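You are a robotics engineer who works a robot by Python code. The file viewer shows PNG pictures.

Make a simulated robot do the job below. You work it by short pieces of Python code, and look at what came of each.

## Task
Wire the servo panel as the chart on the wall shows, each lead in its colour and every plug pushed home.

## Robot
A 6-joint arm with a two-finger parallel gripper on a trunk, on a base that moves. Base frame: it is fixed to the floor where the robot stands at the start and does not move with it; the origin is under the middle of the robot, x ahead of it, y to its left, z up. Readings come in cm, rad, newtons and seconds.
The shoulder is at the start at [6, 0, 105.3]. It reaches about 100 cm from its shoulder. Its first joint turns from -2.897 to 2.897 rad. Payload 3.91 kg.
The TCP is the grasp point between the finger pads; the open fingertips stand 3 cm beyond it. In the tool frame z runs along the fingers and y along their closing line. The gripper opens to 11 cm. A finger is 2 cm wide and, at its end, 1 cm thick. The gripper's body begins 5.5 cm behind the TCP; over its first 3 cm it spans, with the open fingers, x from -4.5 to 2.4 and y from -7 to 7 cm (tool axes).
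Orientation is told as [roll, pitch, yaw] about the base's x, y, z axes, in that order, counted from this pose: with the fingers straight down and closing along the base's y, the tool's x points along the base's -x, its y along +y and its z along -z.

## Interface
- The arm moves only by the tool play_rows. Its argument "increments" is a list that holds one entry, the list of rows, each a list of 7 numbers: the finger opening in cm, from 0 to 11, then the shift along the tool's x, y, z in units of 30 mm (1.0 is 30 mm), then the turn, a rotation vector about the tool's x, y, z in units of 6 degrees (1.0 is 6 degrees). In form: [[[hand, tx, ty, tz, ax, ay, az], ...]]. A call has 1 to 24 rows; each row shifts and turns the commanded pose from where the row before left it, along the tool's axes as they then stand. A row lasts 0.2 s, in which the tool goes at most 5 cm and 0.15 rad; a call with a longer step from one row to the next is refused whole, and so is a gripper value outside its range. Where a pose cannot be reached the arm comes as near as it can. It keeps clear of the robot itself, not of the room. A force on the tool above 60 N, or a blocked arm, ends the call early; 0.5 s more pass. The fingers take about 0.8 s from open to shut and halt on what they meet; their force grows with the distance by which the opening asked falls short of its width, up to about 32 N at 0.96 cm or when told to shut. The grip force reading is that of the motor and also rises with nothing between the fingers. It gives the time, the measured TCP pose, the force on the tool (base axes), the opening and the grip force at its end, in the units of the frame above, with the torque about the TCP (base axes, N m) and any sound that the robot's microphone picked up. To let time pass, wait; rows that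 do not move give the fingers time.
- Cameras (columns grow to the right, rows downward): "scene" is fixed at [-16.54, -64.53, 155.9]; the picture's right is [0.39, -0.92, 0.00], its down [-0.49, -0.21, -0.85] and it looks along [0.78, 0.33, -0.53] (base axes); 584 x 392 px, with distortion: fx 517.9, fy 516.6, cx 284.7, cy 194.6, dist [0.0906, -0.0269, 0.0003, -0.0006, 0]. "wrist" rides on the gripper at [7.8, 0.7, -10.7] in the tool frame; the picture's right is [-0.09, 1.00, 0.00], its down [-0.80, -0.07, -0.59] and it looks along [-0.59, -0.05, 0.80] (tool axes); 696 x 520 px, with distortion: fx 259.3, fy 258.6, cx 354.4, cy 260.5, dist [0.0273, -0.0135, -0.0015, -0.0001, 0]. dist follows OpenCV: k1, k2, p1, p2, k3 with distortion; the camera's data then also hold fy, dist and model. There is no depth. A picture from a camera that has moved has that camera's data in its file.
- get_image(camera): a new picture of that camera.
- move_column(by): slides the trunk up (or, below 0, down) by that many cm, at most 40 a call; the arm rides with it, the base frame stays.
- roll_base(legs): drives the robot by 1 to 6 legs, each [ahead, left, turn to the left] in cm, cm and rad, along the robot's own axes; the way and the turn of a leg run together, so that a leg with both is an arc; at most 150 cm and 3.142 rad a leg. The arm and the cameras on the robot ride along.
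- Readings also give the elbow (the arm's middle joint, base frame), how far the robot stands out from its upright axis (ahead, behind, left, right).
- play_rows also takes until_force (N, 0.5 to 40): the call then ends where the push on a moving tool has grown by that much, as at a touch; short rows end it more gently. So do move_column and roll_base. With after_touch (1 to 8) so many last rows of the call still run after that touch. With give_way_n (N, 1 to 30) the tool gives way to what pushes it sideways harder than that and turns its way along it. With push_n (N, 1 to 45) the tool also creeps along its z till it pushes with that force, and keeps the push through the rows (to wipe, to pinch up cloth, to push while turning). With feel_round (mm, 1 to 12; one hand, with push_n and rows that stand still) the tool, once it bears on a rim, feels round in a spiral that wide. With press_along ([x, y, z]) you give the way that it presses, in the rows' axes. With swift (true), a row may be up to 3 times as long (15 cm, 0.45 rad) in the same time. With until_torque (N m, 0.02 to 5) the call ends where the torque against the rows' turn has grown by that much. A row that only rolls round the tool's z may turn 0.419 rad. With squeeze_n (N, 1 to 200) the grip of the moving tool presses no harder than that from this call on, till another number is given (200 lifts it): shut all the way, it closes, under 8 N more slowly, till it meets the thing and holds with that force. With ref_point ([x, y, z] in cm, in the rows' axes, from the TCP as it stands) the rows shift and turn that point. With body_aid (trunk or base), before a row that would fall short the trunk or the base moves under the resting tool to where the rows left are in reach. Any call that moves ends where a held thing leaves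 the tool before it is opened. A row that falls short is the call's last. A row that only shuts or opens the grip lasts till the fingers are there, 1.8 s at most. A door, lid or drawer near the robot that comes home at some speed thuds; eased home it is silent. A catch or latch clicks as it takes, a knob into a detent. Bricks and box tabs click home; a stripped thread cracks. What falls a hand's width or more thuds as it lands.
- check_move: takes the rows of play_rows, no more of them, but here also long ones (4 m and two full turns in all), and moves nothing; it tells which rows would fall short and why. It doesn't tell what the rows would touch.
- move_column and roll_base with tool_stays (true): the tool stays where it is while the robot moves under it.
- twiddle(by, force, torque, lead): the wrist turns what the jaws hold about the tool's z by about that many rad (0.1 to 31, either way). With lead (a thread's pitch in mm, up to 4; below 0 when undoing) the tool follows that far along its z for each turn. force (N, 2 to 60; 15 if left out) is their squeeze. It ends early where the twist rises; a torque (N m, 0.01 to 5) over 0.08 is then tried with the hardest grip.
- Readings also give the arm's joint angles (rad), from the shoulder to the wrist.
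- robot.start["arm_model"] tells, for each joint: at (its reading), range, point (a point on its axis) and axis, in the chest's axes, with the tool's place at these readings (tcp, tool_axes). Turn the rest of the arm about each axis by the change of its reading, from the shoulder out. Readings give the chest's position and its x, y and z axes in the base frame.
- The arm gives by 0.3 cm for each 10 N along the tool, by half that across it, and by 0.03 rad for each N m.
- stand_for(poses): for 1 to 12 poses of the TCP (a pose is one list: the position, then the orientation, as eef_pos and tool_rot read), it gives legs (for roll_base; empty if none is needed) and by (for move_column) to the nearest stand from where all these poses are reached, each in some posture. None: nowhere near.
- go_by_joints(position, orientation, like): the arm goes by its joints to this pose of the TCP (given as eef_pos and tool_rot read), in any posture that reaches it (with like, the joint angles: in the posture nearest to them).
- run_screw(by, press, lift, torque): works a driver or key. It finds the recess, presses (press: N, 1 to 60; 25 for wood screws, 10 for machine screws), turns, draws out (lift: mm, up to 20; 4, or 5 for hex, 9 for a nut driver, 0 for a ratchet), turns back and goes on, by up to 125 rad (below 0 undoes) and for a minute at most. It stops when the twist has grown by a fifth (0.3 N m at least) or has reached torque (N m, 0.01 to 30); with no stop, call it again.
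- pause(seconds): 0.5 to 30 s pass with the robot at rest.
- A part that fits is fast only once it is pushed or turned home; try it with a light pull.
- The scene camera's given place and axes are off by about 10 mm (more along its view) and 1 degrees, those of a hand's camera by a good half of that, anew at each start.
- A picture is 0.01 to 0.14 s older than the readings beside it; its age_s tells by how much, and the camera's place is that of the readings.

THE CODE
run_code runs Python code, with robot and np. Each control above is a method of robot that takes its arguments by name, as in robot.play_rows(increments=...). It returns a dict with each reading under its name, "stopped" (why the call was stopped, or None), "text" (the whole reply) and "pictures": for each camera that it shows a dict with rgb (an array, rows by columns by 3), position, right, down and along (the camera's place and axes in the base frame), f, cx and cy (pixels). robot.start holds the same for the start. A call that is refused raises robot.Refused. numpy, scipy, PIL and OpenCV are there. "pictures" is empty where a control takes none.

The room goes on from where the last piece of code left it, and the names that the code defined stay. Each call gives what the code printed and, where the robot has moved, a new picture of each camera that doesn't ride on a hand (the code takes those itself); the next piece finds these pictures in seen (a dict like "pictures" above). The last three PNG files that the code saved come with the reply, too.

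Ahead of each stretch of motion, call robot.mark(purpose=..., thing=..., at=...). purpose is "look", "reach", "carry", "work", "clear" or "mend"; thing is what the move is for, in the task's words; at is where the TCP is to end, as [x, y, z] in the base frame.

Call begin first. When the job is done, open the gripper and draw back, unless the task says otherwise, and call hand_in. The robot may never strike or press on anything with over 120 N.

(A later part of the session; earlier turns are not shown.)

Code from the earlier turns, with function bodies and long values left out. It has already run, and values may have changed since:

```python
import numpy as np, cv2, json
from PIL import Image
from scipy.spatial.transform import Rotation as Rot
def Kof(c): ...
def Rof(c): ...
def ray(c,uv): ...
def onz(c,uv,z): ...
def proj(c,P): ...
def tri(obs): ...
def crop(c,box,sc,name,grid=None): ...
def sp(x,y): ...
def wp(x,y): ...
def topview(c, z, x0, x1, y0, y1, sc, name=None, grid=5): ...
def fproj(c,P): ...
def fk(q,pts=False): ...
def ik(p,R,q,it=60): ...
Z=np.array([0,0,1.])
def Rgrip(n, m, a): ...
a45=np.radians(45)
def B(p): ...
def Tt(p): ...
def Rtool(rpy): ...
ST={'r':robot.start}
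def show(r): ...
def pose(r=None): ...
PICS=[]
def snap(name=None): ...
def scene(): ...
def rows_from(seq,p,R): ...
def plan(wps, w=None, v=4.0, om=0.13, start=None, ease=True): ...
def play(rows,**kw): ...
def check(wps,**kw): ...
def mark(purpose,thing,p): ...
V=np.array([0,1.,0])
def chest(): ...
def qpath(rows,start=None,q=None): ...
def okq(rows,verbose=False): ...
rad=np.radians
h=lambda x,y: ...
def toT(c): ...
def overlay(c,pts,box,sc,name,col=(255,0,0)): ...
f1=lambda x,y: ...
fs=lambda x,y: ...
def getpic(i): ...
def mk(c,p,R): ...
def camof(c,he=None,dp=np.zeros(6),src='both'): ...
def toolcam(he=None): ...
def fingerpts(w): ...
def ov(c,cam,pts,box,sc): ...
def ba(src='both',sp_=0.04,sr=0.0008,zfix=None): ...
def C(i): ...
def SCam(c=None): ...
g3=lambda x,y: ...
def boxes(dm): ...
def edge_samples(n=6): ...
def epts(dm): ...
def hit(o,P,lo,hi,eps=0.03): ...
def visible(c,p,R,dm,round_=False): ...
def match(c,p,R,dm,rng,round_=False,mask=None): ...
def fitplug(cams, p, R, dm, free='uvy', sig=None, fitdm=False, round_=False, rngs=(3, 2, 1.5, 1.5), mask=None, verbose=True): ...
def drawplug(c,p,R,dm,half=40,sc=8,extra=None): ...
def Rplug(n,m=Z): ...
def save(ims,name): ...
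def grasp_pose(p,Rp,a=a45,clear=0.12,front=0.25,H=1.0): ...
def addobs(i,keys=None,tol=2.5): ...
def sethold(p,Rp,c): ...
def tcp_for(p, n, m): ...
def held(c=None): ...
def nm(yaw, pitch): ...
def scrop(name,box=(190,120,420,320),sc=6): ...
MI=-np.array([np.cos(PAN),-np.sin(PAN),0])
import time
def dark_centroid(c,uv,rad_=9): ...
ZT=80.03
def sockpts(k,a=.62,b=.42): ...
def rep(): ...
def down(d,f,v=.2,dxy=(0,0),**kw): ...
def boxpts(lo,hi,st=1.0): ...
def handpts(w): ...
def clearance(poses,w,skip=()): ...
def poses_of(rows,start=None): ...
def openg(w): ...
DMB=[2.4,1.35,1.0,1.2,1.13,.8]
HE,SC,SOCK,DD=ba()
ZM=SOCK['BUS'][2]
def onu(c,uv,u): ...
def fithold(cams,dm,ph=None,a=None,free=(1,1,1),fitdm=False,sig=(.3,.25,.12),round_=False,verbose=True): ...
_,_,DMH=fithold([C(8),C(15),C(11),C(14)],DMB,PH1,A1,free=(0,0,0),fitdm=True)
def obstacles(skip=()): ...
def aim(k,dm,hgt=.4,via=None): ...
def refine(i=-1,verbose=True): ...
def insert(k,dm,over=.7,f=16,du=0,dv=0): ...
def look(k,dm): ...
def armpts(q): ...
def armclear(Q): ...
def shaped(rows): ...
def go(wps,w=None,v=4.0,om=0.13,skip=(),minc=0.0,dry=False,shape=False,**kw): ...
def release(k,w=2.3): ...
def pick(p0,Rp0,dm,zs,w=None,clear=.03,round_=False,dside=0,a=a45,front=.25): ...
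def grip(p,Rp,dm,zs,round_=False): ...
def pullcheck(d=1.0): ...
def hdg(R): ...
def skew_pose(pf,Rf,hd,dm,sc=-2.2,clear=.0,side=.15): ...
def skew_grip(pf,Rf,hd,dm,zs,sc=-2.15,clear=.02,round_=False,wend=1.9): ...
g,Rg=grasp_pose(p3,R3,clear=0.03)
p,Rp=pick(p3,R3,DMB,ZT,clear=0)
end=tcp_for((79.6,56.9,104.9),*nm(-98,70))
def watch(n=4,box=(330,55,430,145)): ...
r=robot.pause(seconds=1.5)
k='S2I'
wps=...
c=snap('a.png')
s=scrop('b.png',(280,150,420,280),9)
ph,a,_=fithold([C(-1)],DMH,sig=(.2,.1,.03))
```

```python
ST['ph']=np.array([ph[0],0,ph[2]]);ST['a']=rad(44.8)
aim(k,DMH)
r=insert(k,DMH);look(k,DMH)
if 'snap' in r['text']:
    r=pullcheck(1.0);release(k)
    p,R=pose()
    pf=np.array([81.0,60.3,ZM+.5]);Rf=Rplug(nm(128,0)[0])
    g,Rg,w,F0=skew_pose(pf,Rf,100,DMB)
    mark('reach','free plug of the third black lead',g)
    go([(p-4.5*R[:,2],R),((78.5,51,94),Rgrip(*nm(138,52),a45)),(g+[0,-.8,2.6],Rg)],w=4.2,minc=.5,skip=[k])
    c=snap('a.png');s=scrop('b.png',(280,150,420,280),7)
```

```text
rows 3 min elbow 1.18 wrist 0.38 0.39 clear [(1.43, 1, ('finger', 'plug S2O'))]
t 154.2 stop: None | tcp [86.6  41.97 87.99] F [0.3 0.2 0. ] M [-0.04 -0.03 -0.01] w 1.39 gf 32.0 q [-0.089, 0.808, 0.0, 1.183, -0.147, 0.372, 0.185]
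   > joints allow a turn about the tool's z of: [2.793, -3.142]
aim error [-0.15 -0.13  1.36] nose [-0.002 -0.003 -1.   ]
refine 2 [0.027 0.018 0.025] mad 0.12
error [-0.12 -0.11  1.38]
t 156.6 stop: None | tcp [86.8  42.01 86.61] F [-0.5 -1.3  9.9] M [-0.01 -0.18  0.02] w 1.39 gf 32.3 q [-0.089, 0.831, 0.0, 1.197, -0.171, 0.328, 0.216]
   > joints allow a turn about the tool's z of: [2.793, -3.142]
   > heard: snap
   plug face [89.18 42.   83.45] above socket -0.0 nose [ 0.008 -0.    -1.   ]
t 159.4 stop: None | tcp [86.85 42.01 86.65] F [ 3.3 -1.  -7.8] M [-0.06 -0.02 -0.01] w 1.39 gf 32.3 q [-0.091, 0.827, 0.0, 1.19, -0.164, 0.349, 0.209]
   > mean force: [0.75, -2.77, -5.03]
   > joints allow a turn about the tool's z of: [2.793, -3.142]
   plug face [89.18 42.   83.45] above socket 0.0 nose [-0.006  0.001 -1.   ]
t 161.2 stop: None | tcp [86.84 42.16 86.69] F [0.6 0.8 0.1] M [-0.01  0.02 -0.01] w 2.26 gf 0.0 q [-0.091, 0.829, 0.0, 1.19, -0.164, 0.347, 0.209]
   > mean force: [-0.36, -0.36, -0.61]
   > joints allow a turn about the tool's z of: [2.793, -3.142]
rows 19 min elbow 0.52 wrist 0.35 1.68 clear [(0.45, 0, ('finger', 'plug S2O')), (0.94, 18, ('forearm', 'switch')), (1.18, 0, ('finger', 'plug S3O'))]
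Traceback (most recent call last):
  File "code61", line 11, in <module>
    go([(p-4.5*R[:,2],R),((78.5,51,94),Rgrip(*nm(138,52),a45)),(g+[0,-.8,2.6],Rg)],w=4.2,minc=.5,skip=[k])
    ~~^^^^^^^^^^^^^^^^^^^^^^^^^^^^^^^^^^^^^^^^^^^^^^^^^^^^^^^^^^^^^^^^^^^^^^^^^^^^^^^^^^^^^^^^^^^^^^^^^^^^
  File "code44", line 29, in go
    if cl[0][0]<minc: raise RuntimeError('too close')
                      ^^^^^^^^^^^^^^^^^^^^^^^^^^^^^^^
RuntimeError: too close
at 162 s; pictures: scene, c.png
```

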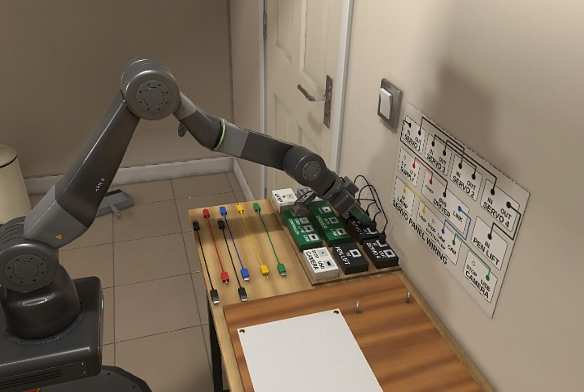

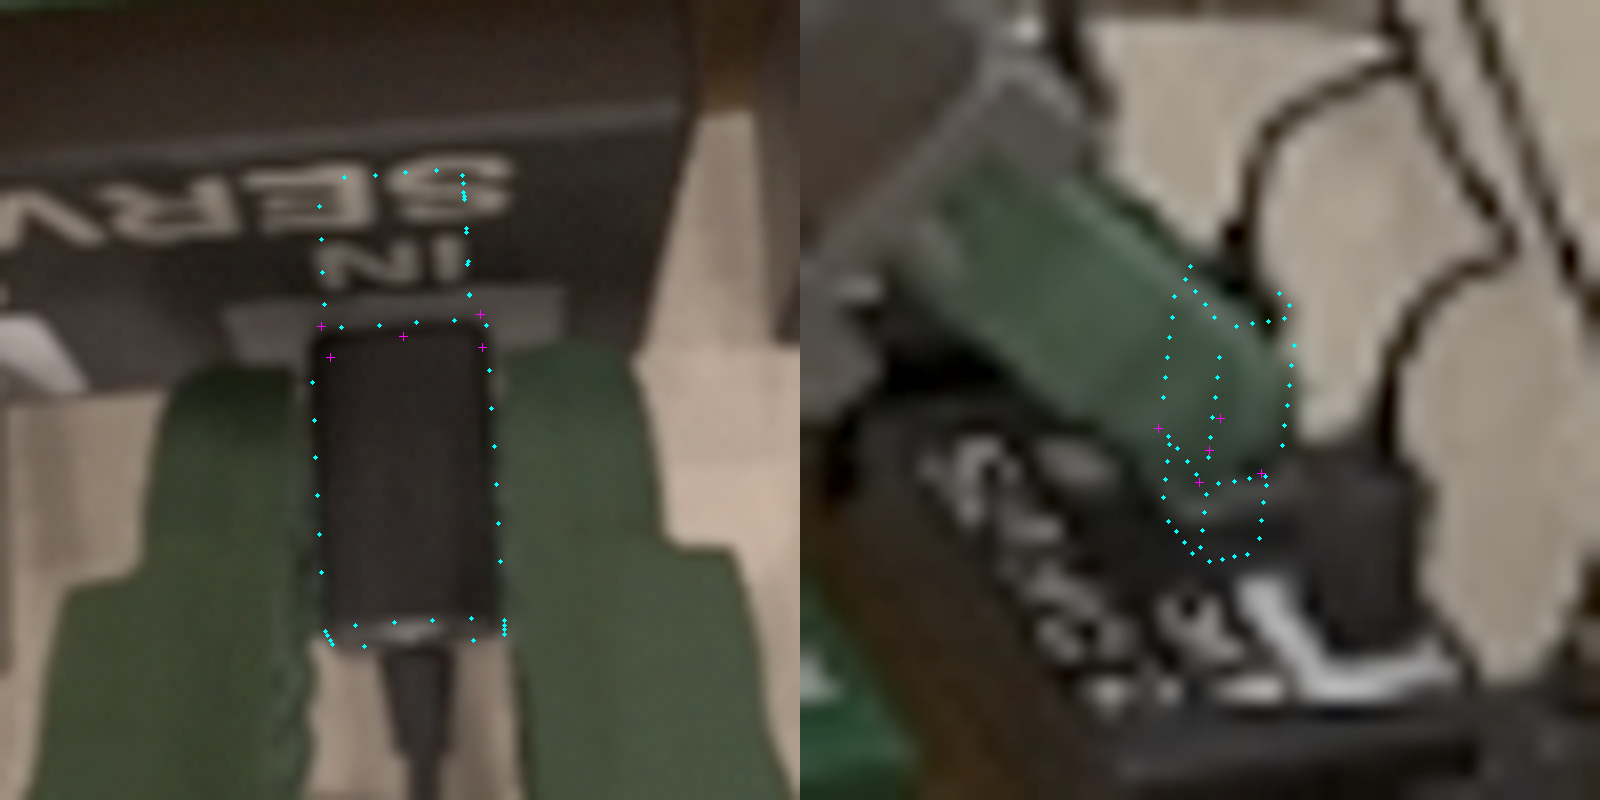

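```python
def go(wps,w=None,v=4.0,om=0.13,skip=(),minc=0.0,dry=False,shape=False,wfrom=0.35,start=None,**kw):
    rows=plan(wps,w,v,om,ease=not shape,start=start)
    if shape: rows=shaped(rows)
    if w is not None and len(rows)>6:
        for a in rows[:int(wfrom*len(rows))]: a[0]=float(ST['w'])
    if not okq(rows): raise RuntimeError('path out of range')
    Q=qpath(rows);ps=poses_of(rows);cl=armclear(Q)
    for ww in {a[0] for a in rows}:
        idx=[i for i,a in enumerate(rows) if a[0]==ww]
        cl+=[(d,idx[i],k) for d,i,k in clearance([ps[i] for i in idx],ww if ww>0 else ST['r']['gripper_width'],skip)]
    cl.sort()
    print('rows',len(rows),'min elbow',Q[:,2].min().round(2),'wrist',Q[:,4].min().round(2),Q[:,4].max().round(2),'clear',[c for c in cl if c[0]<1.5][:5])
    if dry: return rows
    if cl[0][0]<minc: raise RuntimeError('too close')
    return play(rows,**kw)
def aim(k,dm,hgt=.5):
    c=refine()
    go([tcp_for(SOCK[k]+[0,0,dm[3]+hgt],-Z,MI)],v=1.5,minc=0.3,start=(c['tp2'],c['tR2']))
    snap()
p,R=pose()
go([(p-4.5*R[:,2],R),((78.5,51,94),Rgrip(*nm(138,52),a45)),(g+[0,-.8,2.6],Rg)],w=4.2,minc=.5,skip=[k])
c=snap('a.png');s=scrop('b.png',(280,150,420,280),7)
```

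```text
rows 19 min elbow 0.52 wrist 0.35 1.68 clear [(0.94, 18, ('forearm', 'switch')), (1.2, 0, ('finger', 'plug S2O'))]
t 167.7 stop: None | tcp [81.61 56.84 89.17] F [-0.5  0.   0.1] M [0.01 0.02 0.  ] w 4.17 gf 0.0 q [-0.058, 1.054, 0.0, 0.518, 0.782, 1.662, 1.478]
   > joints allow a turn about the tool's z of: [1.396, -4.363]
at 168 s; pictures: scene, a.png, b.png
```

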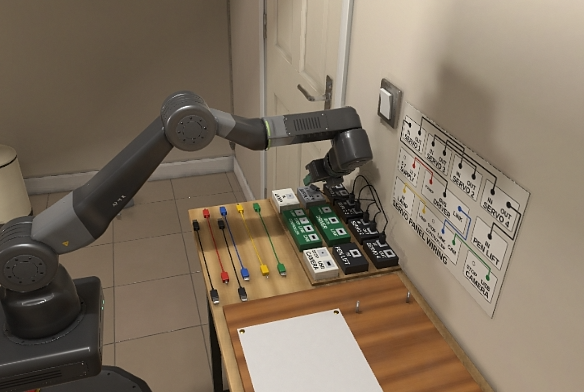

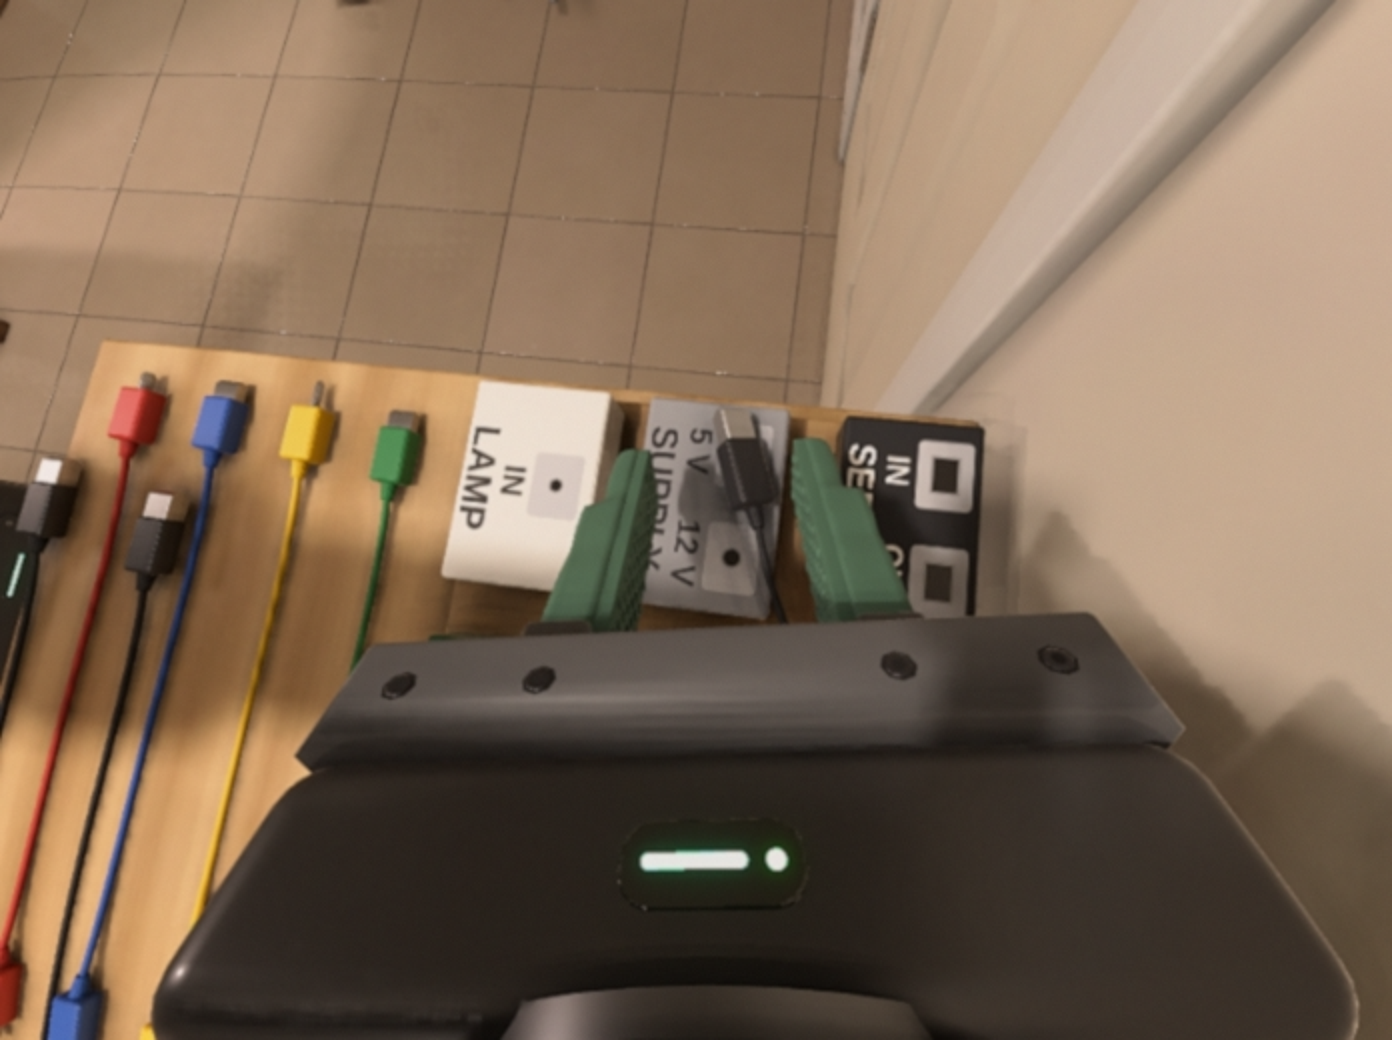

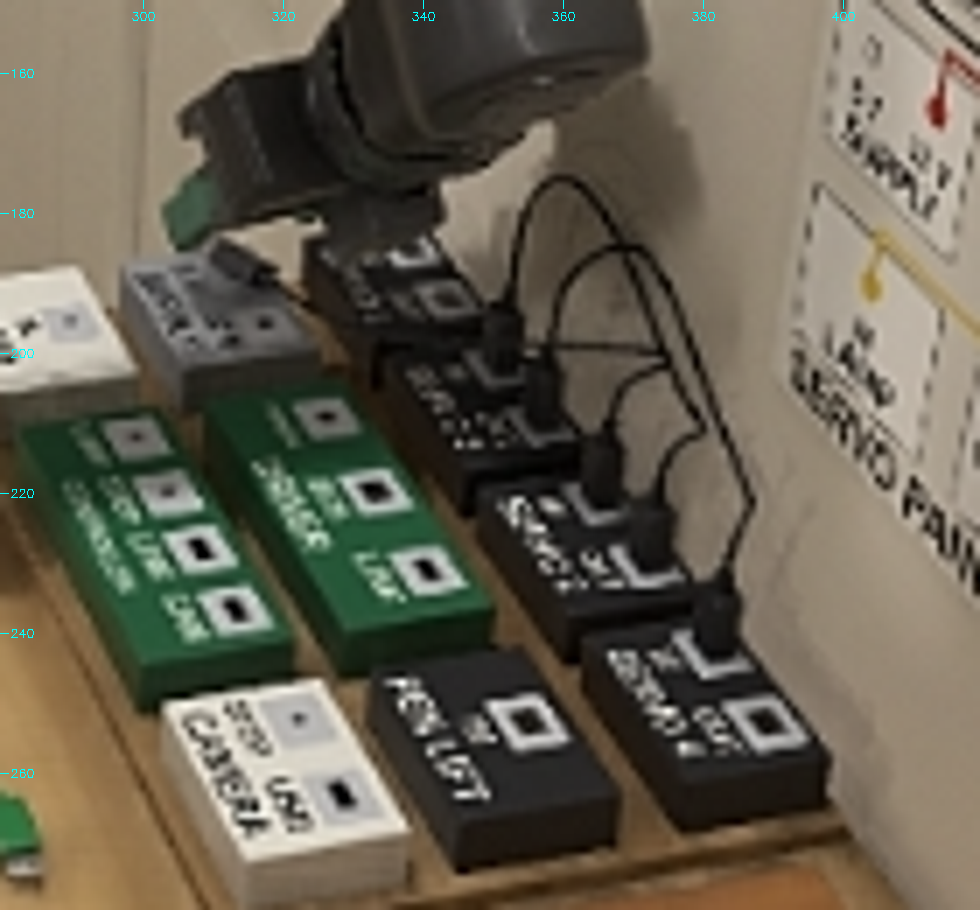

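```python
c=refine()
P=onz(c,h(737,437),ZM+1.2)-Z*.6;print(P)
def score(cams,p,Rp,dm,round_=False):
    t=0
    for c in cams:
        m=match(c,p,Rp,dm,1.5,round_);e=np.abs(((fproj(c,epts(dm)@Rp.T+p)-m[1])*m[2]).sum(1));t+=(m[3]*np.exp(-e**2/.5))[m[0]].sum()/max(1,visible(c,p,Rp,dm,round_).sum())
    return t/len(cams)
ims=[]
for roll in (-60,-30,0,30,60):
    R_=Rplug(nm(116,0)[0])@Rot.from_rotvec([rad(roll),0,0]).as_matrix()
    P[2]=ZM+.68*abs(np.sin(rad(roll)))+.5*np.cos(rad(roll))
    p,R_,_=fitplug([c,s],P,R_,DMB,'uvzypr');print(roll,score([c],p,R_,DMB),score([s],p,R_,DMB))
    ims.append(np.vstack([drawplug(c,p,R_,DMB,35,4),drawplug(s,p,R_,DMB,14,10)]))
save(ims,'c.png');crop(c,(335,190,410,275),12,'a.png',10)
a_=np.array(Image.open('a.png'));Image.fromarray((255*(a_/255.)**.6).astype(np.uint8)).save('a.png')
```

```text
refine 3 [-0.054  0.025  0.028] mad 0.36
[81.40762814 60.75997007 84.05103145]
plug [81.41 60.95 84.07] nose [-0.437  0.9   -0.004] wide [-0.527 -0.259 -0.809] n 81 mad 0.22 sd [0.017 0.031 0.045 0.042 0.056 0.058] 
-60 0.16444099791914085 0.5547507944854974
plug [81.45 60.61 84.17] nose [-0.297  0.951 -0.088] wide [-0.542 -0.243 -0.804] n 88 mad 0.2 sd [0.015 0.025 0.04  0.024 0.036 0.048] 
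-30 0.22560248824989954 0.6379452464344074
plug [81.47 60.91 84.19] nose [-0.445  0.896  0.018] wide [-0.892 -0.445  0.08 ] n 73 mad 0.21 sd [0.02  0.043 0.056 0.011 0.03  0.046] 
0 0.2258226084042059 0.4477385368214398
plug [81.35 60.65 84.18] nose [-0.398  0.916 -0.052] wide [-0.773 -0.304  0.556] n 86 mad 0.22 sd [0.02  0.022 0.051 0.019 0.028 0.031] 
30 0.36211255504359946 0.6215590922575055
plug [81.44 60.89 83.91] nose [-0.434  0.9   -0.053] wide [-0.697 -0.298  0.653] n 76 mad 0.2 sd [0.018 0.029 0.041 0.037 0.039 0.048] 
60 0.19403499064701712 0.6925101648045505
at 168 s; pictures: c.png, a.png
```

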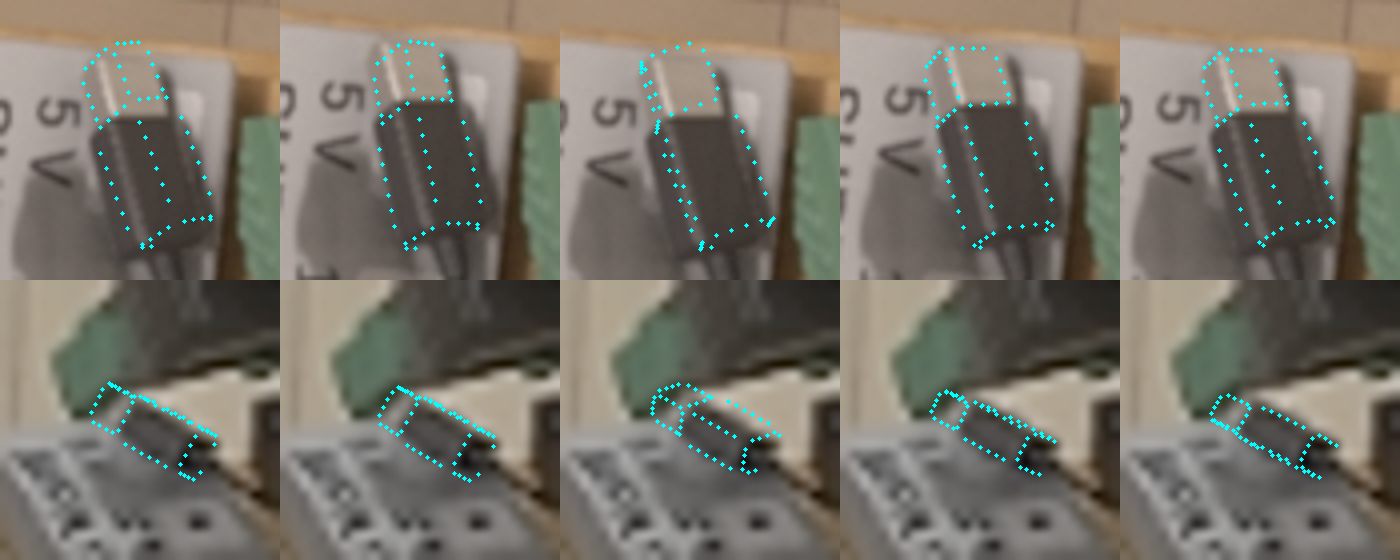

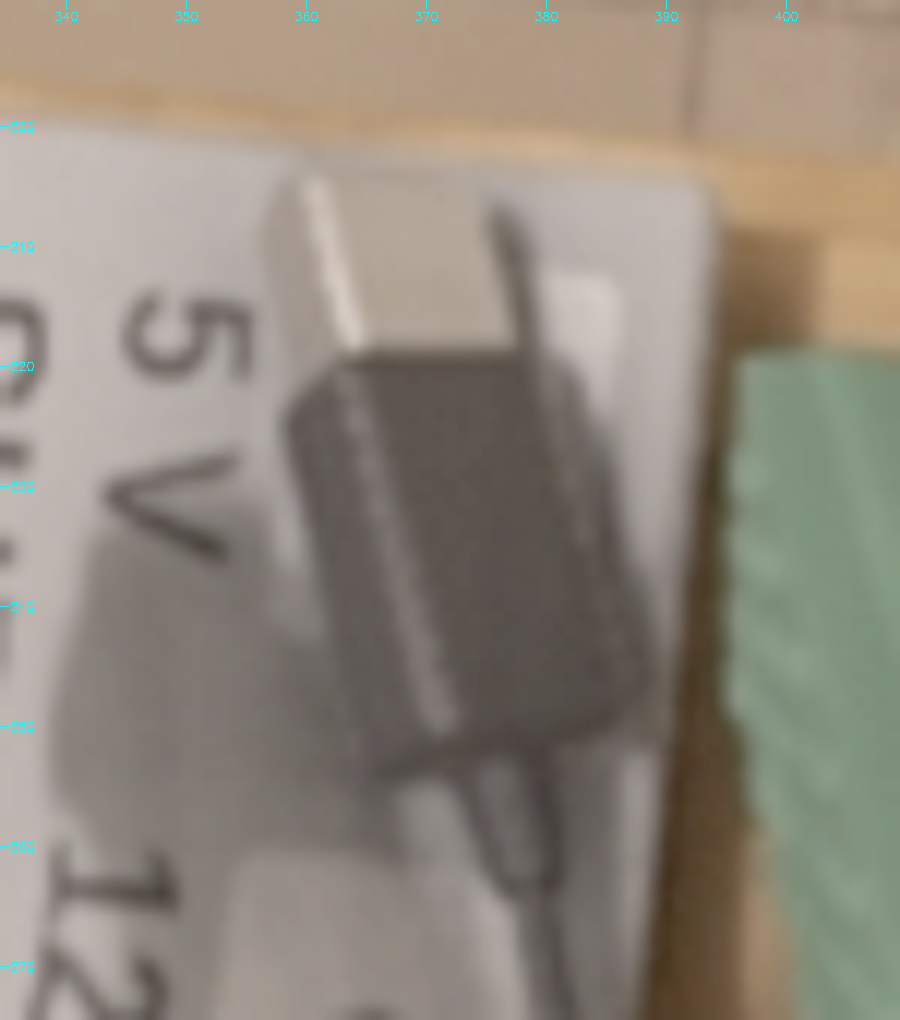

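```python
R_=Rplug(nm(113,0)[0])@Rot.from_rotvec([rad(24),0,0]).as_matrix()
P=np.array([81.45,60.5,ZM+.74])
pf,Rf,_=fitplug([c],P,R_,DMB,'uvyr',rngs=(2,1.5,1.5));print(hdg(Rf),np.degrees(np.arcsin(Rf[2,1])))
a0=drawplug(c,pf,Rf,DMB,45,8)
n_=nm(100,0)[0];l_=np.array([n_[1],-n_[0],0])
F0=np.array([pf[0],pf[1],ZM+.5])+.1*n_-.7*l_
g,Rg=grasp_pose(F0,Rplug(n_),clear=.03)
go([(g+Z*1.2,Rg),(g,Rg)],w=4.8,v=1,start=(c['tp2'],c['tR2']),until_force=3,minc=-.1)
play([[x,0,0,0,0,0,0] for x in (4.3,3.8,3.3,2.8,2.3,1.85)])
snap();c=refine()
crop(c,(320,180,410,270),8,'t.png',10);save([a0,(255*(np.array(Image.open('t.png'))/255.)**.7).astype(np.uint8)],'a.png')
```

```text
plug [81.49 60.5  84.19] nose [-0.333  0.943  0.   ] wide [-0.873 -0.309  0.377] n 37 mad 0.13 sd [0.016 0.03  0.012 0.027] 
109.47928619328403 22.147357693928928
rows 5 min elbow 0.53 wrist 1.61 1.65 clear [(-0.01, 4, ('finger', 'sup')), (0.82, 4, ('finger', 's1')), (1.09, 0, ('forearm', 'switch'))]
t 169.5 stop: None | tcp [81.25 57.53 86.36] F [-0.9 -0.4  0.2] M [-0.    0.04  0.01] w 4.76 gf 0.0 q [-0.068, 1.07, 0.0, 0.567, 0.778, 1.609, 1.435]
   > joints allow a turn about the tool's z of: [1.571, -4.363]
t 171.2 stop: None | tcp [81.29 57.57 86.31] F [-0.2  0.1 -0.2] M [ 0.   -0.01 -0.02] w 1.9 gf 0.0 q [-0.07, 1.068, 0.0, 0.569, 0.775, 1.606, 1.433]
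   > mean force: [0.15, -0.03, 0.15]
   > joints allow a turn about the tool's z of: [1.571, -4.363]
refine 2 [-0.057  0.054 -0.024] mad 0.34
at 171 s; pictures: scene, t.png, a.png
```

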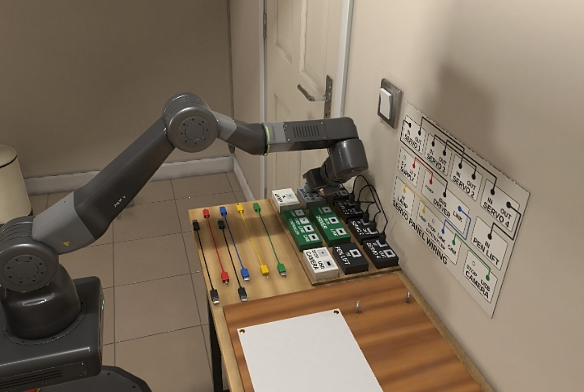

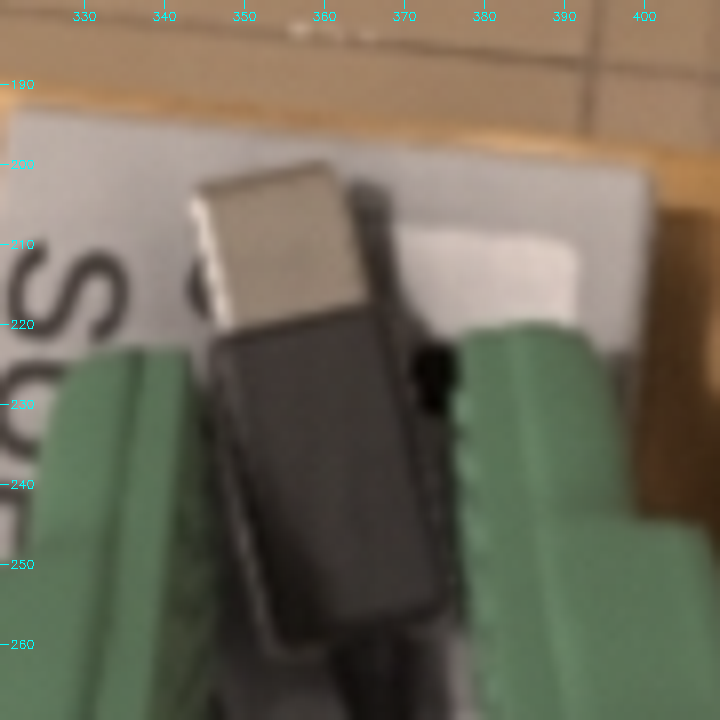

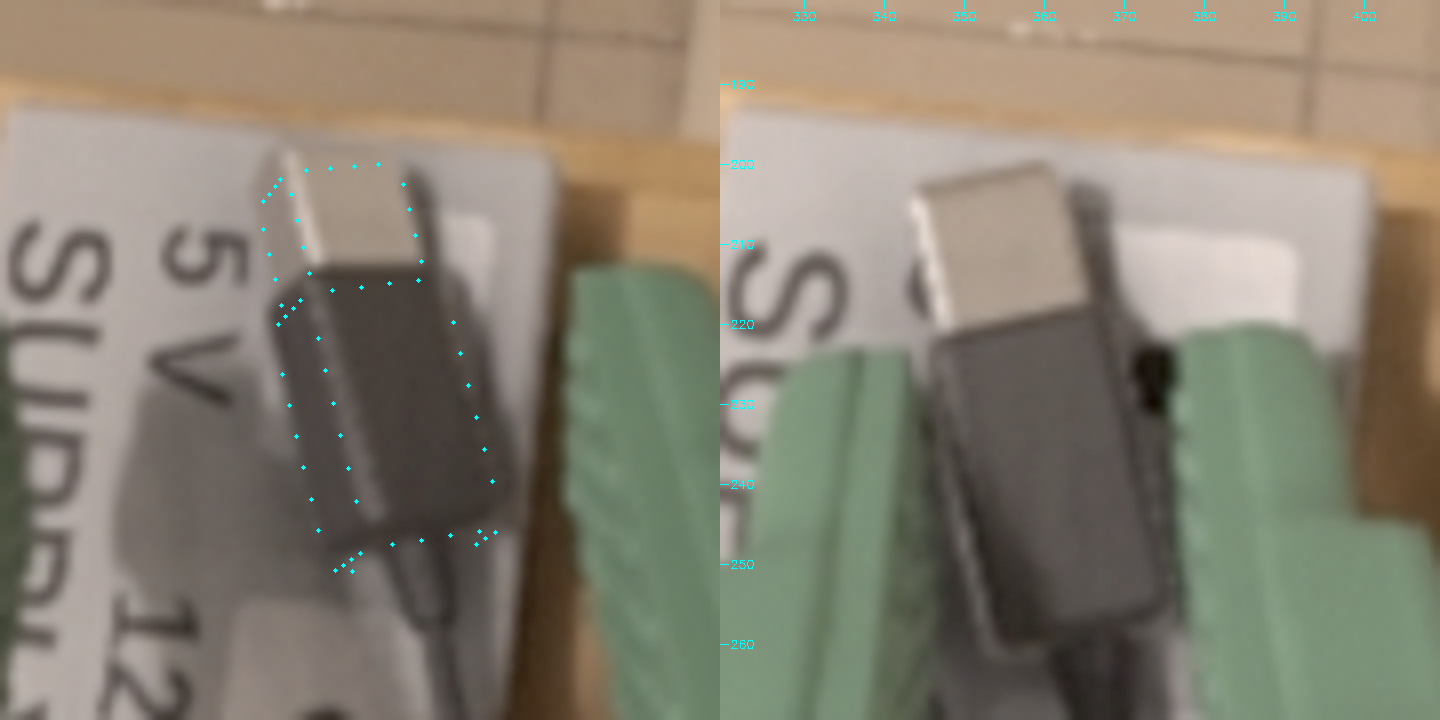

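```python
P=onz(c,(358,220),ZM+1)-Z*.5+.08*n_
grip(P,Rplug(n_),DMB,ZM)
assert ST['r']['gripper_width']<1.45
k='S1O'
mark('carry','black plug to SERVO 1 OUT',tcp_for(SOCK[k]+[0,0,1.7],-Z,MI)[0])
wps=[tcp_for((79.8,60,86.3),*nm(99,8)),tcp_for((81,57.3,89),*nm(132,52)),tcp_for(SOCK[k]+[-4.5,0,4.6],*nm(170,83)),tcp_for(SOCK[k]+[-1.2,0,3.4],-Z,MI)]
go(wps,v=3,minc=0.0)
c=snap('a.png');s=scrop('c.png',(280,150,420,280),7)
ph,a,_=fithold([C(-1)],DMH,sig=(.2,.1,.04))
```

```text
t 171.9 stop: None | tcp [81.19 57.72 86.28] F [ 0.  -0.3  0.4] M [ 0.    0.   -0.05] w 1.39 gf 32.1 q [-0.072, 1.07, 0.0, 0.567, 0.775, 1.607, 1.433]
   > mean force: [-0.42, 0.05, -0.07]
   > joints allow a turn about the tool's z of: [1.571, -4.363]
refine 2 [-0.014  0.01  -0.011] mad 0.25
plug [80.74 60.76 83.95] nose [-0.179  0.984  0.   ] wide [-0.984 -0.179  0.   ] n 39 mad 0.39 sd [0.012 0.031] 
hold [0.62 0.01 3.94] 45.3
rows 18 min elbow 0.55 wrist 0.42 1.64 clear [(1.39, 0, ('finger', 'sup'))]
t 175.9 stop: None | tcp [85.71 56.38 90.05] F [ 0.5 -0.  -0.4] M [-0.01 -0.02  0.  ] w 1.38 gf 32.3 q [-0.314, 0.798, 0.0, 1.216, -0.546, 0.415, 0.733]
   > joints allow a turn about the tool's z of: [2.269, -3.665]
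hold fit: along,up,pitch,side [-0.064  0.281 -0.027  0.011] sd [0.031 0.099 0.023 0.007] mad 0.18 n 54
at 176 s; pictures: scene, b.png, a.png, c.png
```

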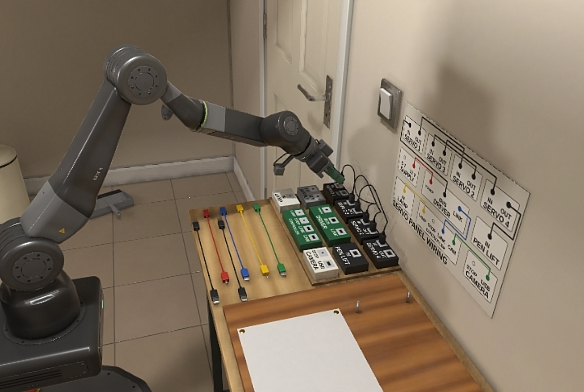

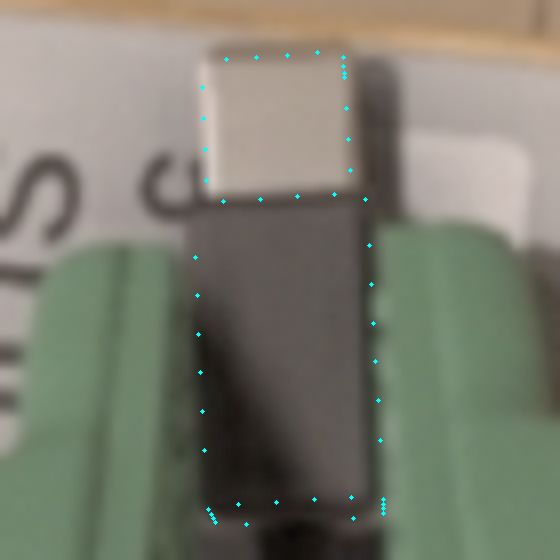

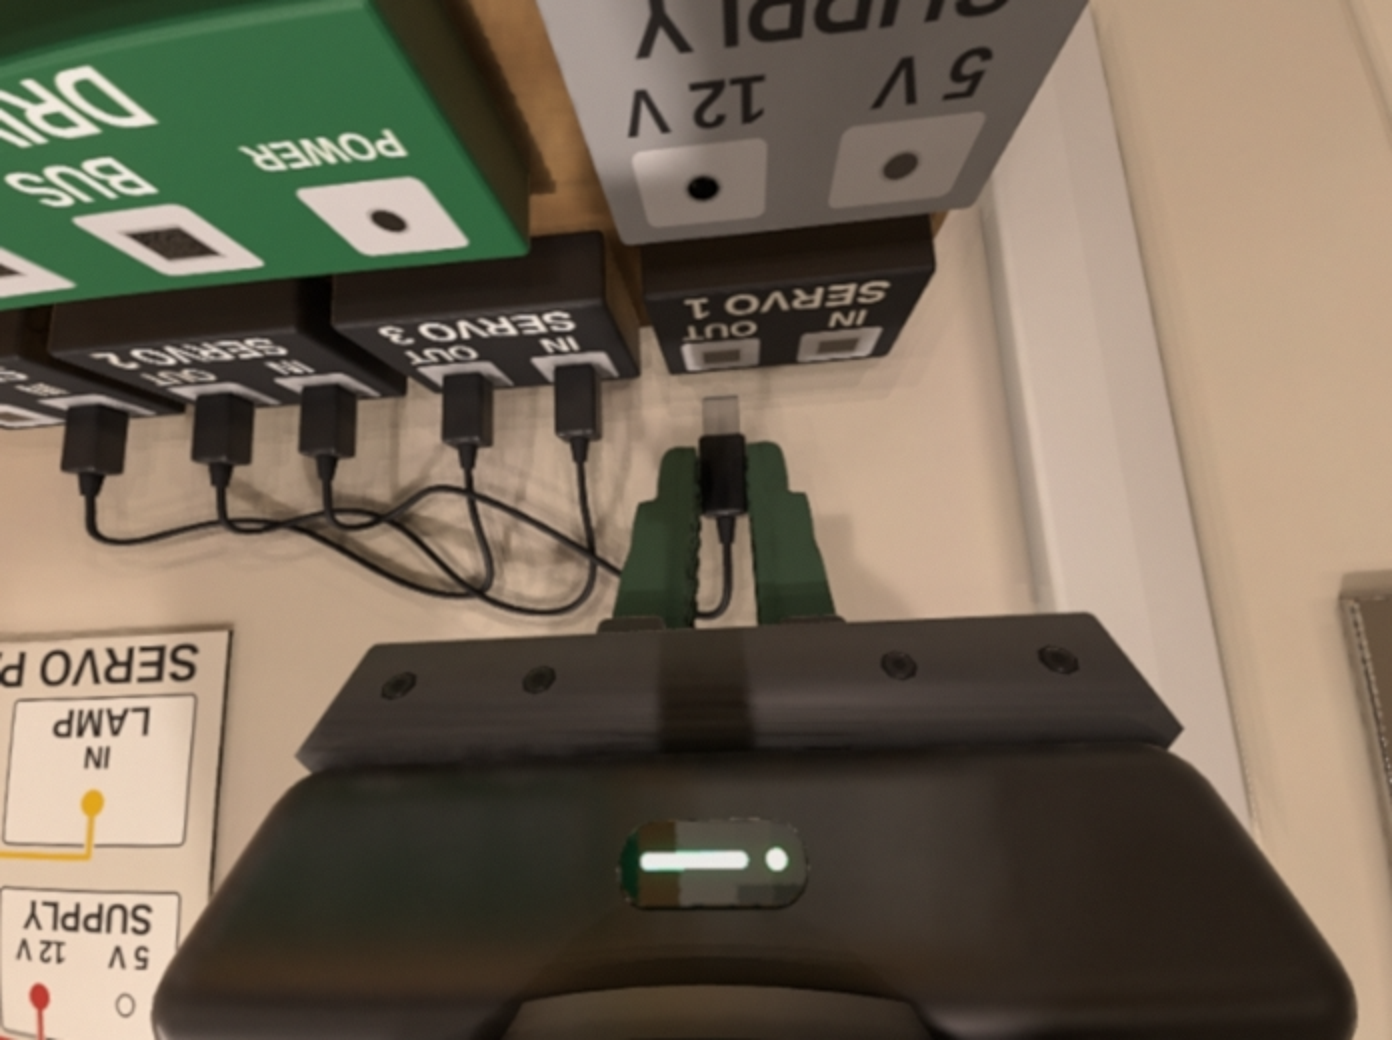

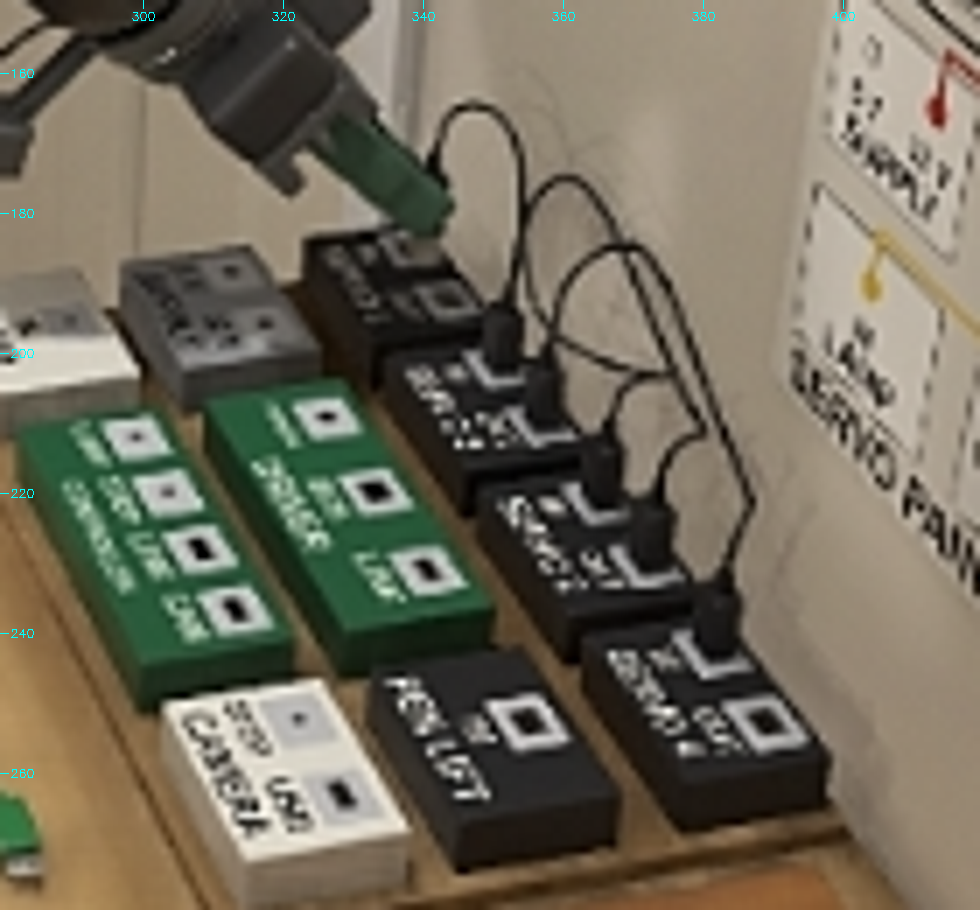

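```python
c=refine();old=(ST['ph'].copy(),ST['a']);ims=[]
for P_,A_ in (old,(np.array([ph[0],0,ph[2]]),a)):
    ST['ph'],ST['a']=P_,A_;hp,hR=held(c)
    ims.append(np.vstack([drawplug(c,hp,hR,DMH,30,10),drawplug(s,hp,hR,DMH,15,20,[hp-hR[:,0]*x for x in (2.9,3.4,4)])]))
ST['ph'],ST['a']=old
save(ims,'a.png')
for i in (-1,-2): fithold([C(i)],DMH,sig=(.2,.3,.04))
```

```text
refine 4 [-0.005 -0.03  -0.014] mad 0.27
hold fit: along,up,pitch,side [-0.068  0.297 -0.027  0.011] sd [0.033 0.099 0.023 0.008] mad 0.19 n 54 
hold fit: along,up,pitch,side [0.007 0.119 0.008 0.006] sd [0.025 0.076 0.023 0.007] mad 0.12 n 48
at 176 s; pictures: a.png
```

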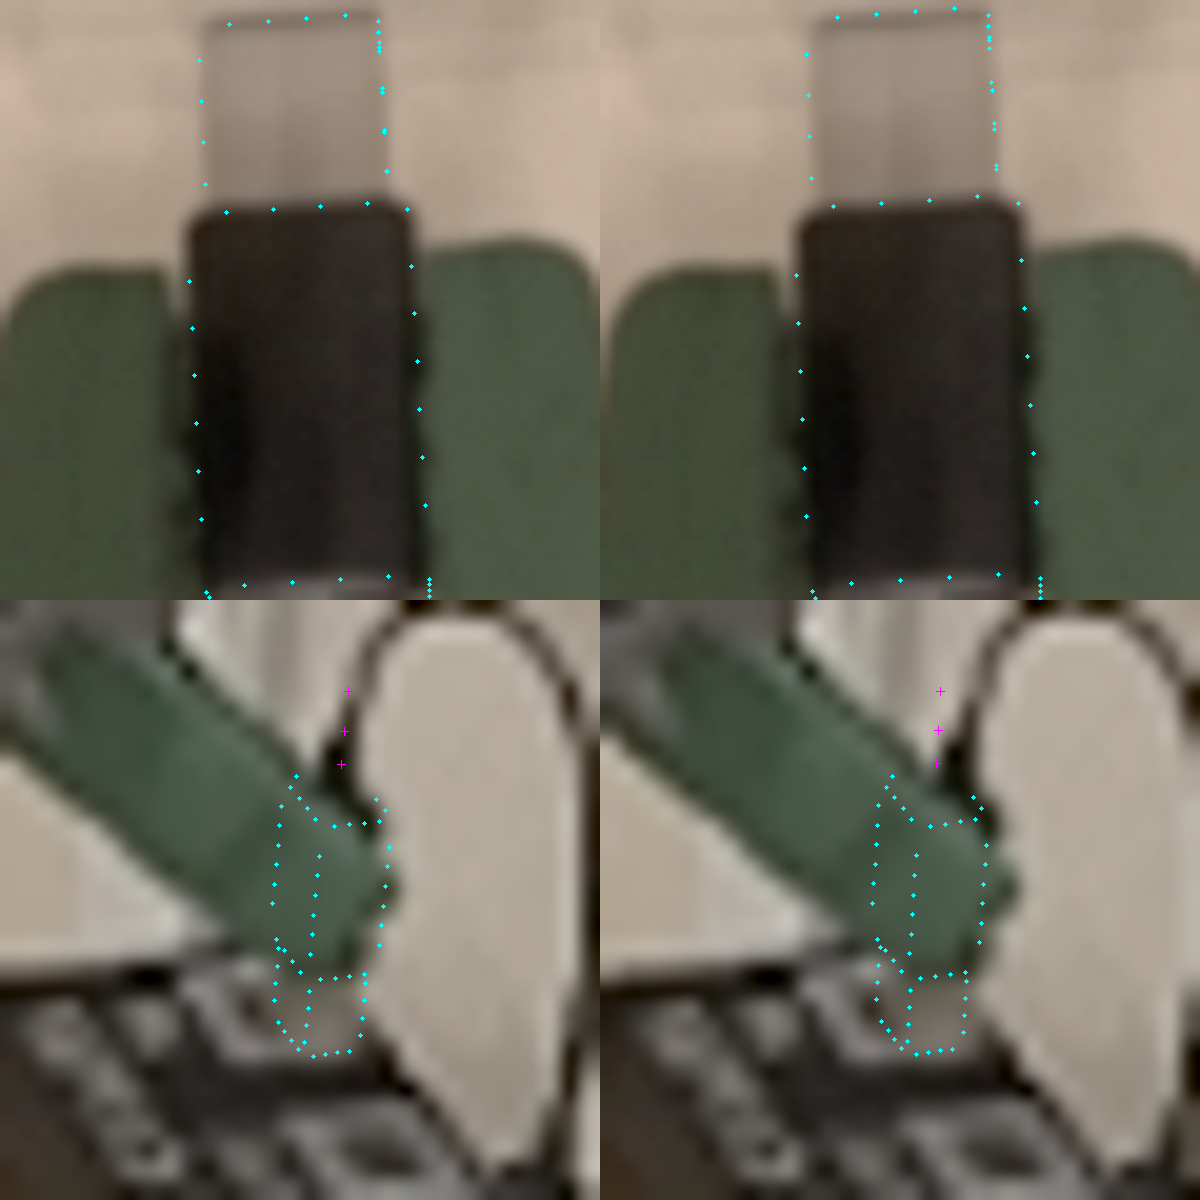

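```python
def tweak(along=0,up=0):
    a=ST['a'];ST['ph']=ST['ph']+along*np.array([np.sin(a),0,np.cos(a)])+up*np.array([np.cos(a),0,-np.sin(a)])
tweak(.02,.06)
aim(k,DMH)
r=insert(k,DMH);look(k,DMH)
if 'snap' in r['text']:
    r=pullcheck(1.0);release(k)
```

```text
refine 4 [-0.005 -0.03  -0.014] mad 0.27
rows 3 min elbow 1.19 wrist 0.4 0.41 clear []
t 177.0 stop: None | tcp [86.88 56.45 88.42] F [ 0.5 -0.  -0.3] M [0.01 0.03 0.  ] w 1.38 gf 32.1 q [-0.311, 0.841, 0.0, 1.185, -0.55, 0.407, 0.724]
   > joints allow a turn about the tool's z of: [2.269, -3.665]
refine 3 [-0.017 -0.07  -0.053] mad 0.17
error [-0.03  0.    1.71]
t 179.8 stop: None | tcp [86.86 56.4  86.67] F [-2.7 -0.1 12.1] M [-0.04 -0.15 -0.01] w 1.38 gf 31.8 q [-0.305, 0.866, 0.0, 1.218, -0.648, 0.346, 0.822]
   > joints allow a turn about the tool's z of: [2.094, -3.84]
   > heard: snap
   plug face [89.19 56.4  83.46] above socket 0.01 nose [ 0.009 -0.001 -1.   ]
t 180.7 stop: None | tcp [86.98 56.53 86.68] F [-2.1 -0.3 -5.6] M [ 0.    0.21 -0.03] w 1.38 gf 32.3 q [-0.309, 0.862, 0.0, 1.197, -0.586, 0.382, 0.763]
   > mean force: [-1.45, 1.86, -5.17]
   > joints allow a turn about the tool's z of: [2.269, -3.84]
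   plug face [89.25 56.51 83.43] above socket -0.02 nose [-0.01  -0.004 -1.   ]
t 182.3 stop: None | tcp [86.95 56.51 86.71] F [-0.4  0.2  0.7] M [-0.02  0.03 -0.04] w 2.27 gf 0.1 q [-0.309, 0.862, 0.0, 1.196, -0.581, 0.386, 0.756]
   > mean force: [0.13, -0.03, -0.4]
   > joints allow a turn about the tool's z of: [2.269, -3.84]
at 182 s; pictures: scene, c.png
```

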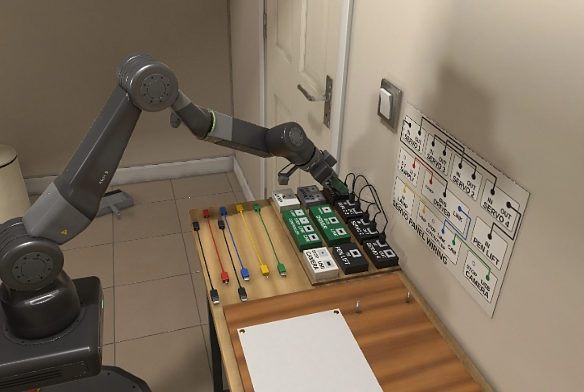

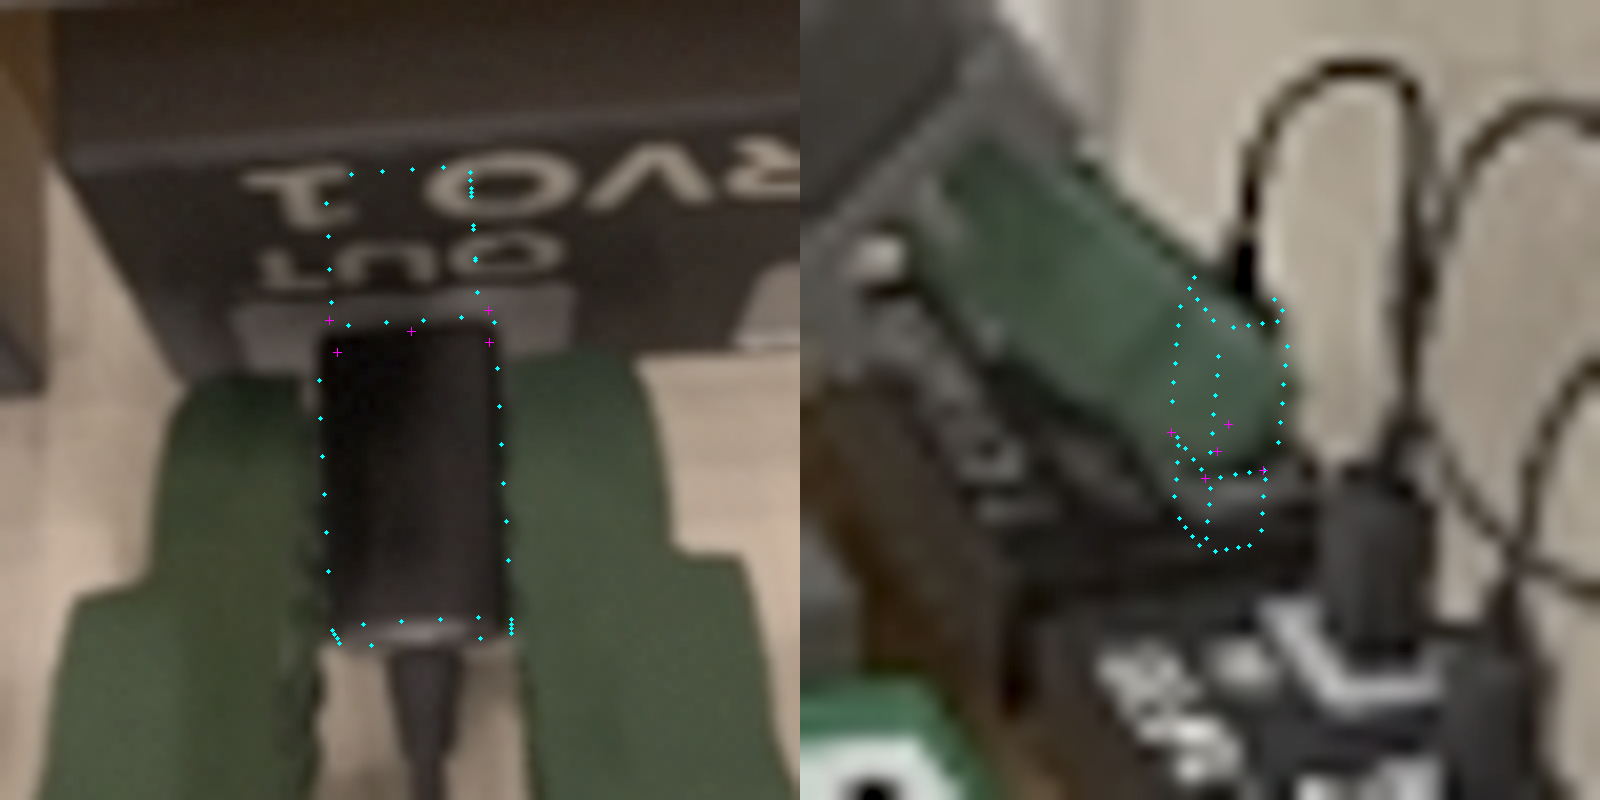

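```python
i3=[i for i,c in enumerate(PICS) if np.linalg.norm(c['tp']-[58.77,31.84,86.07])<.1][0]
c=C(i3)
p2,R2,_=fitplug([c],onz(c,h(838,400),ZT+1)-Z*.5,Rplug(-V),DMB,'uvy')
p1,R1,_=fitplug([c],onz(c,h(1000,411),ZT+1)-Z*.5,Rplug(-V),DMB,'uvy')
p,R=pose()
g,Rg=grasp_pose(p2,R2,clear=0.03)
mark('reach','fourth black lead',g)
go([(p-4.5*R[:,2],R),((68,44,91),Rgrip(*nm(-135,45),a45)),(g+[0,.6,3.2],Rg)],w=2.1,minc=.5,skip=['S1O'])
c=snap('a.png')
p,Rp=pick(p2,R2,DMB,ZT,clear=0)
```

```text
plug [54.52 26.45 80.53] nose [ 0.02 -1.    0.  ] wide [1.   0.02 0.  ] n 50 mad 0.26 sd [0.011 0.012 0.011] 
plug [48.76 27.46 80.53] nose [ 0.037 -0.999  0.   ] wide [0.999 0.037 0.   ] n 54 mad 0.28 sd [0.01  0.014 0.01 ] 
rows 20 min elbow 1.2 wrist 0.4 1.32 clear []
t 186.8 stop: None | tcp [54.58 30.   86.05] F [ 0.  -0.4 -0.5] M [-0.02 -0.02  0.03] w 2.12 gf 0.0 q [-0.11, 0.52, 0.0, 1.908, -0.953, 1.031, -0.848]
   > joints allow a turn about the tool's z of: [3.84, -2.094]
plug [54.52 26.53 80.53] nose [-0.03 -1.    0.  ] wide [ 1.   -0.03  0.  ] n 54 mad 0.24 sd [0.008 0.011 0.007] 
t 188.9 stop: stopped in row 4: the force on the tool changed by as much as was asked; the commanded pose now lies on the row's line, as far along as the tool got | tcp [54.48 29.55 82.83] F [ 0.  -1.1  2.4] M [-0.08  0.03 -0.01] w 2.12 gf 0.1 q [-0.103, 0.604, 0.0, 1.906, -0.977, 1.026, -0.754]
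   > joints allow a turn about the tool's z of: [3.665, -2.094]
   > stopped in row 4: the force on the tool changed by as much as was asked; the commanded pose now lies on the row's line, as far along as the tool got
plug [54.38 26.51 80.53] nose [-0.021 -1.     0.   ] wide [ 1.    -0.021  0.   ] n 47 mad 0.24 sd [0.007 0.011 0.005] 
in tool [0.52 0.01 3.78]
at 189 s; pictures: scene, a.png, c.png
```

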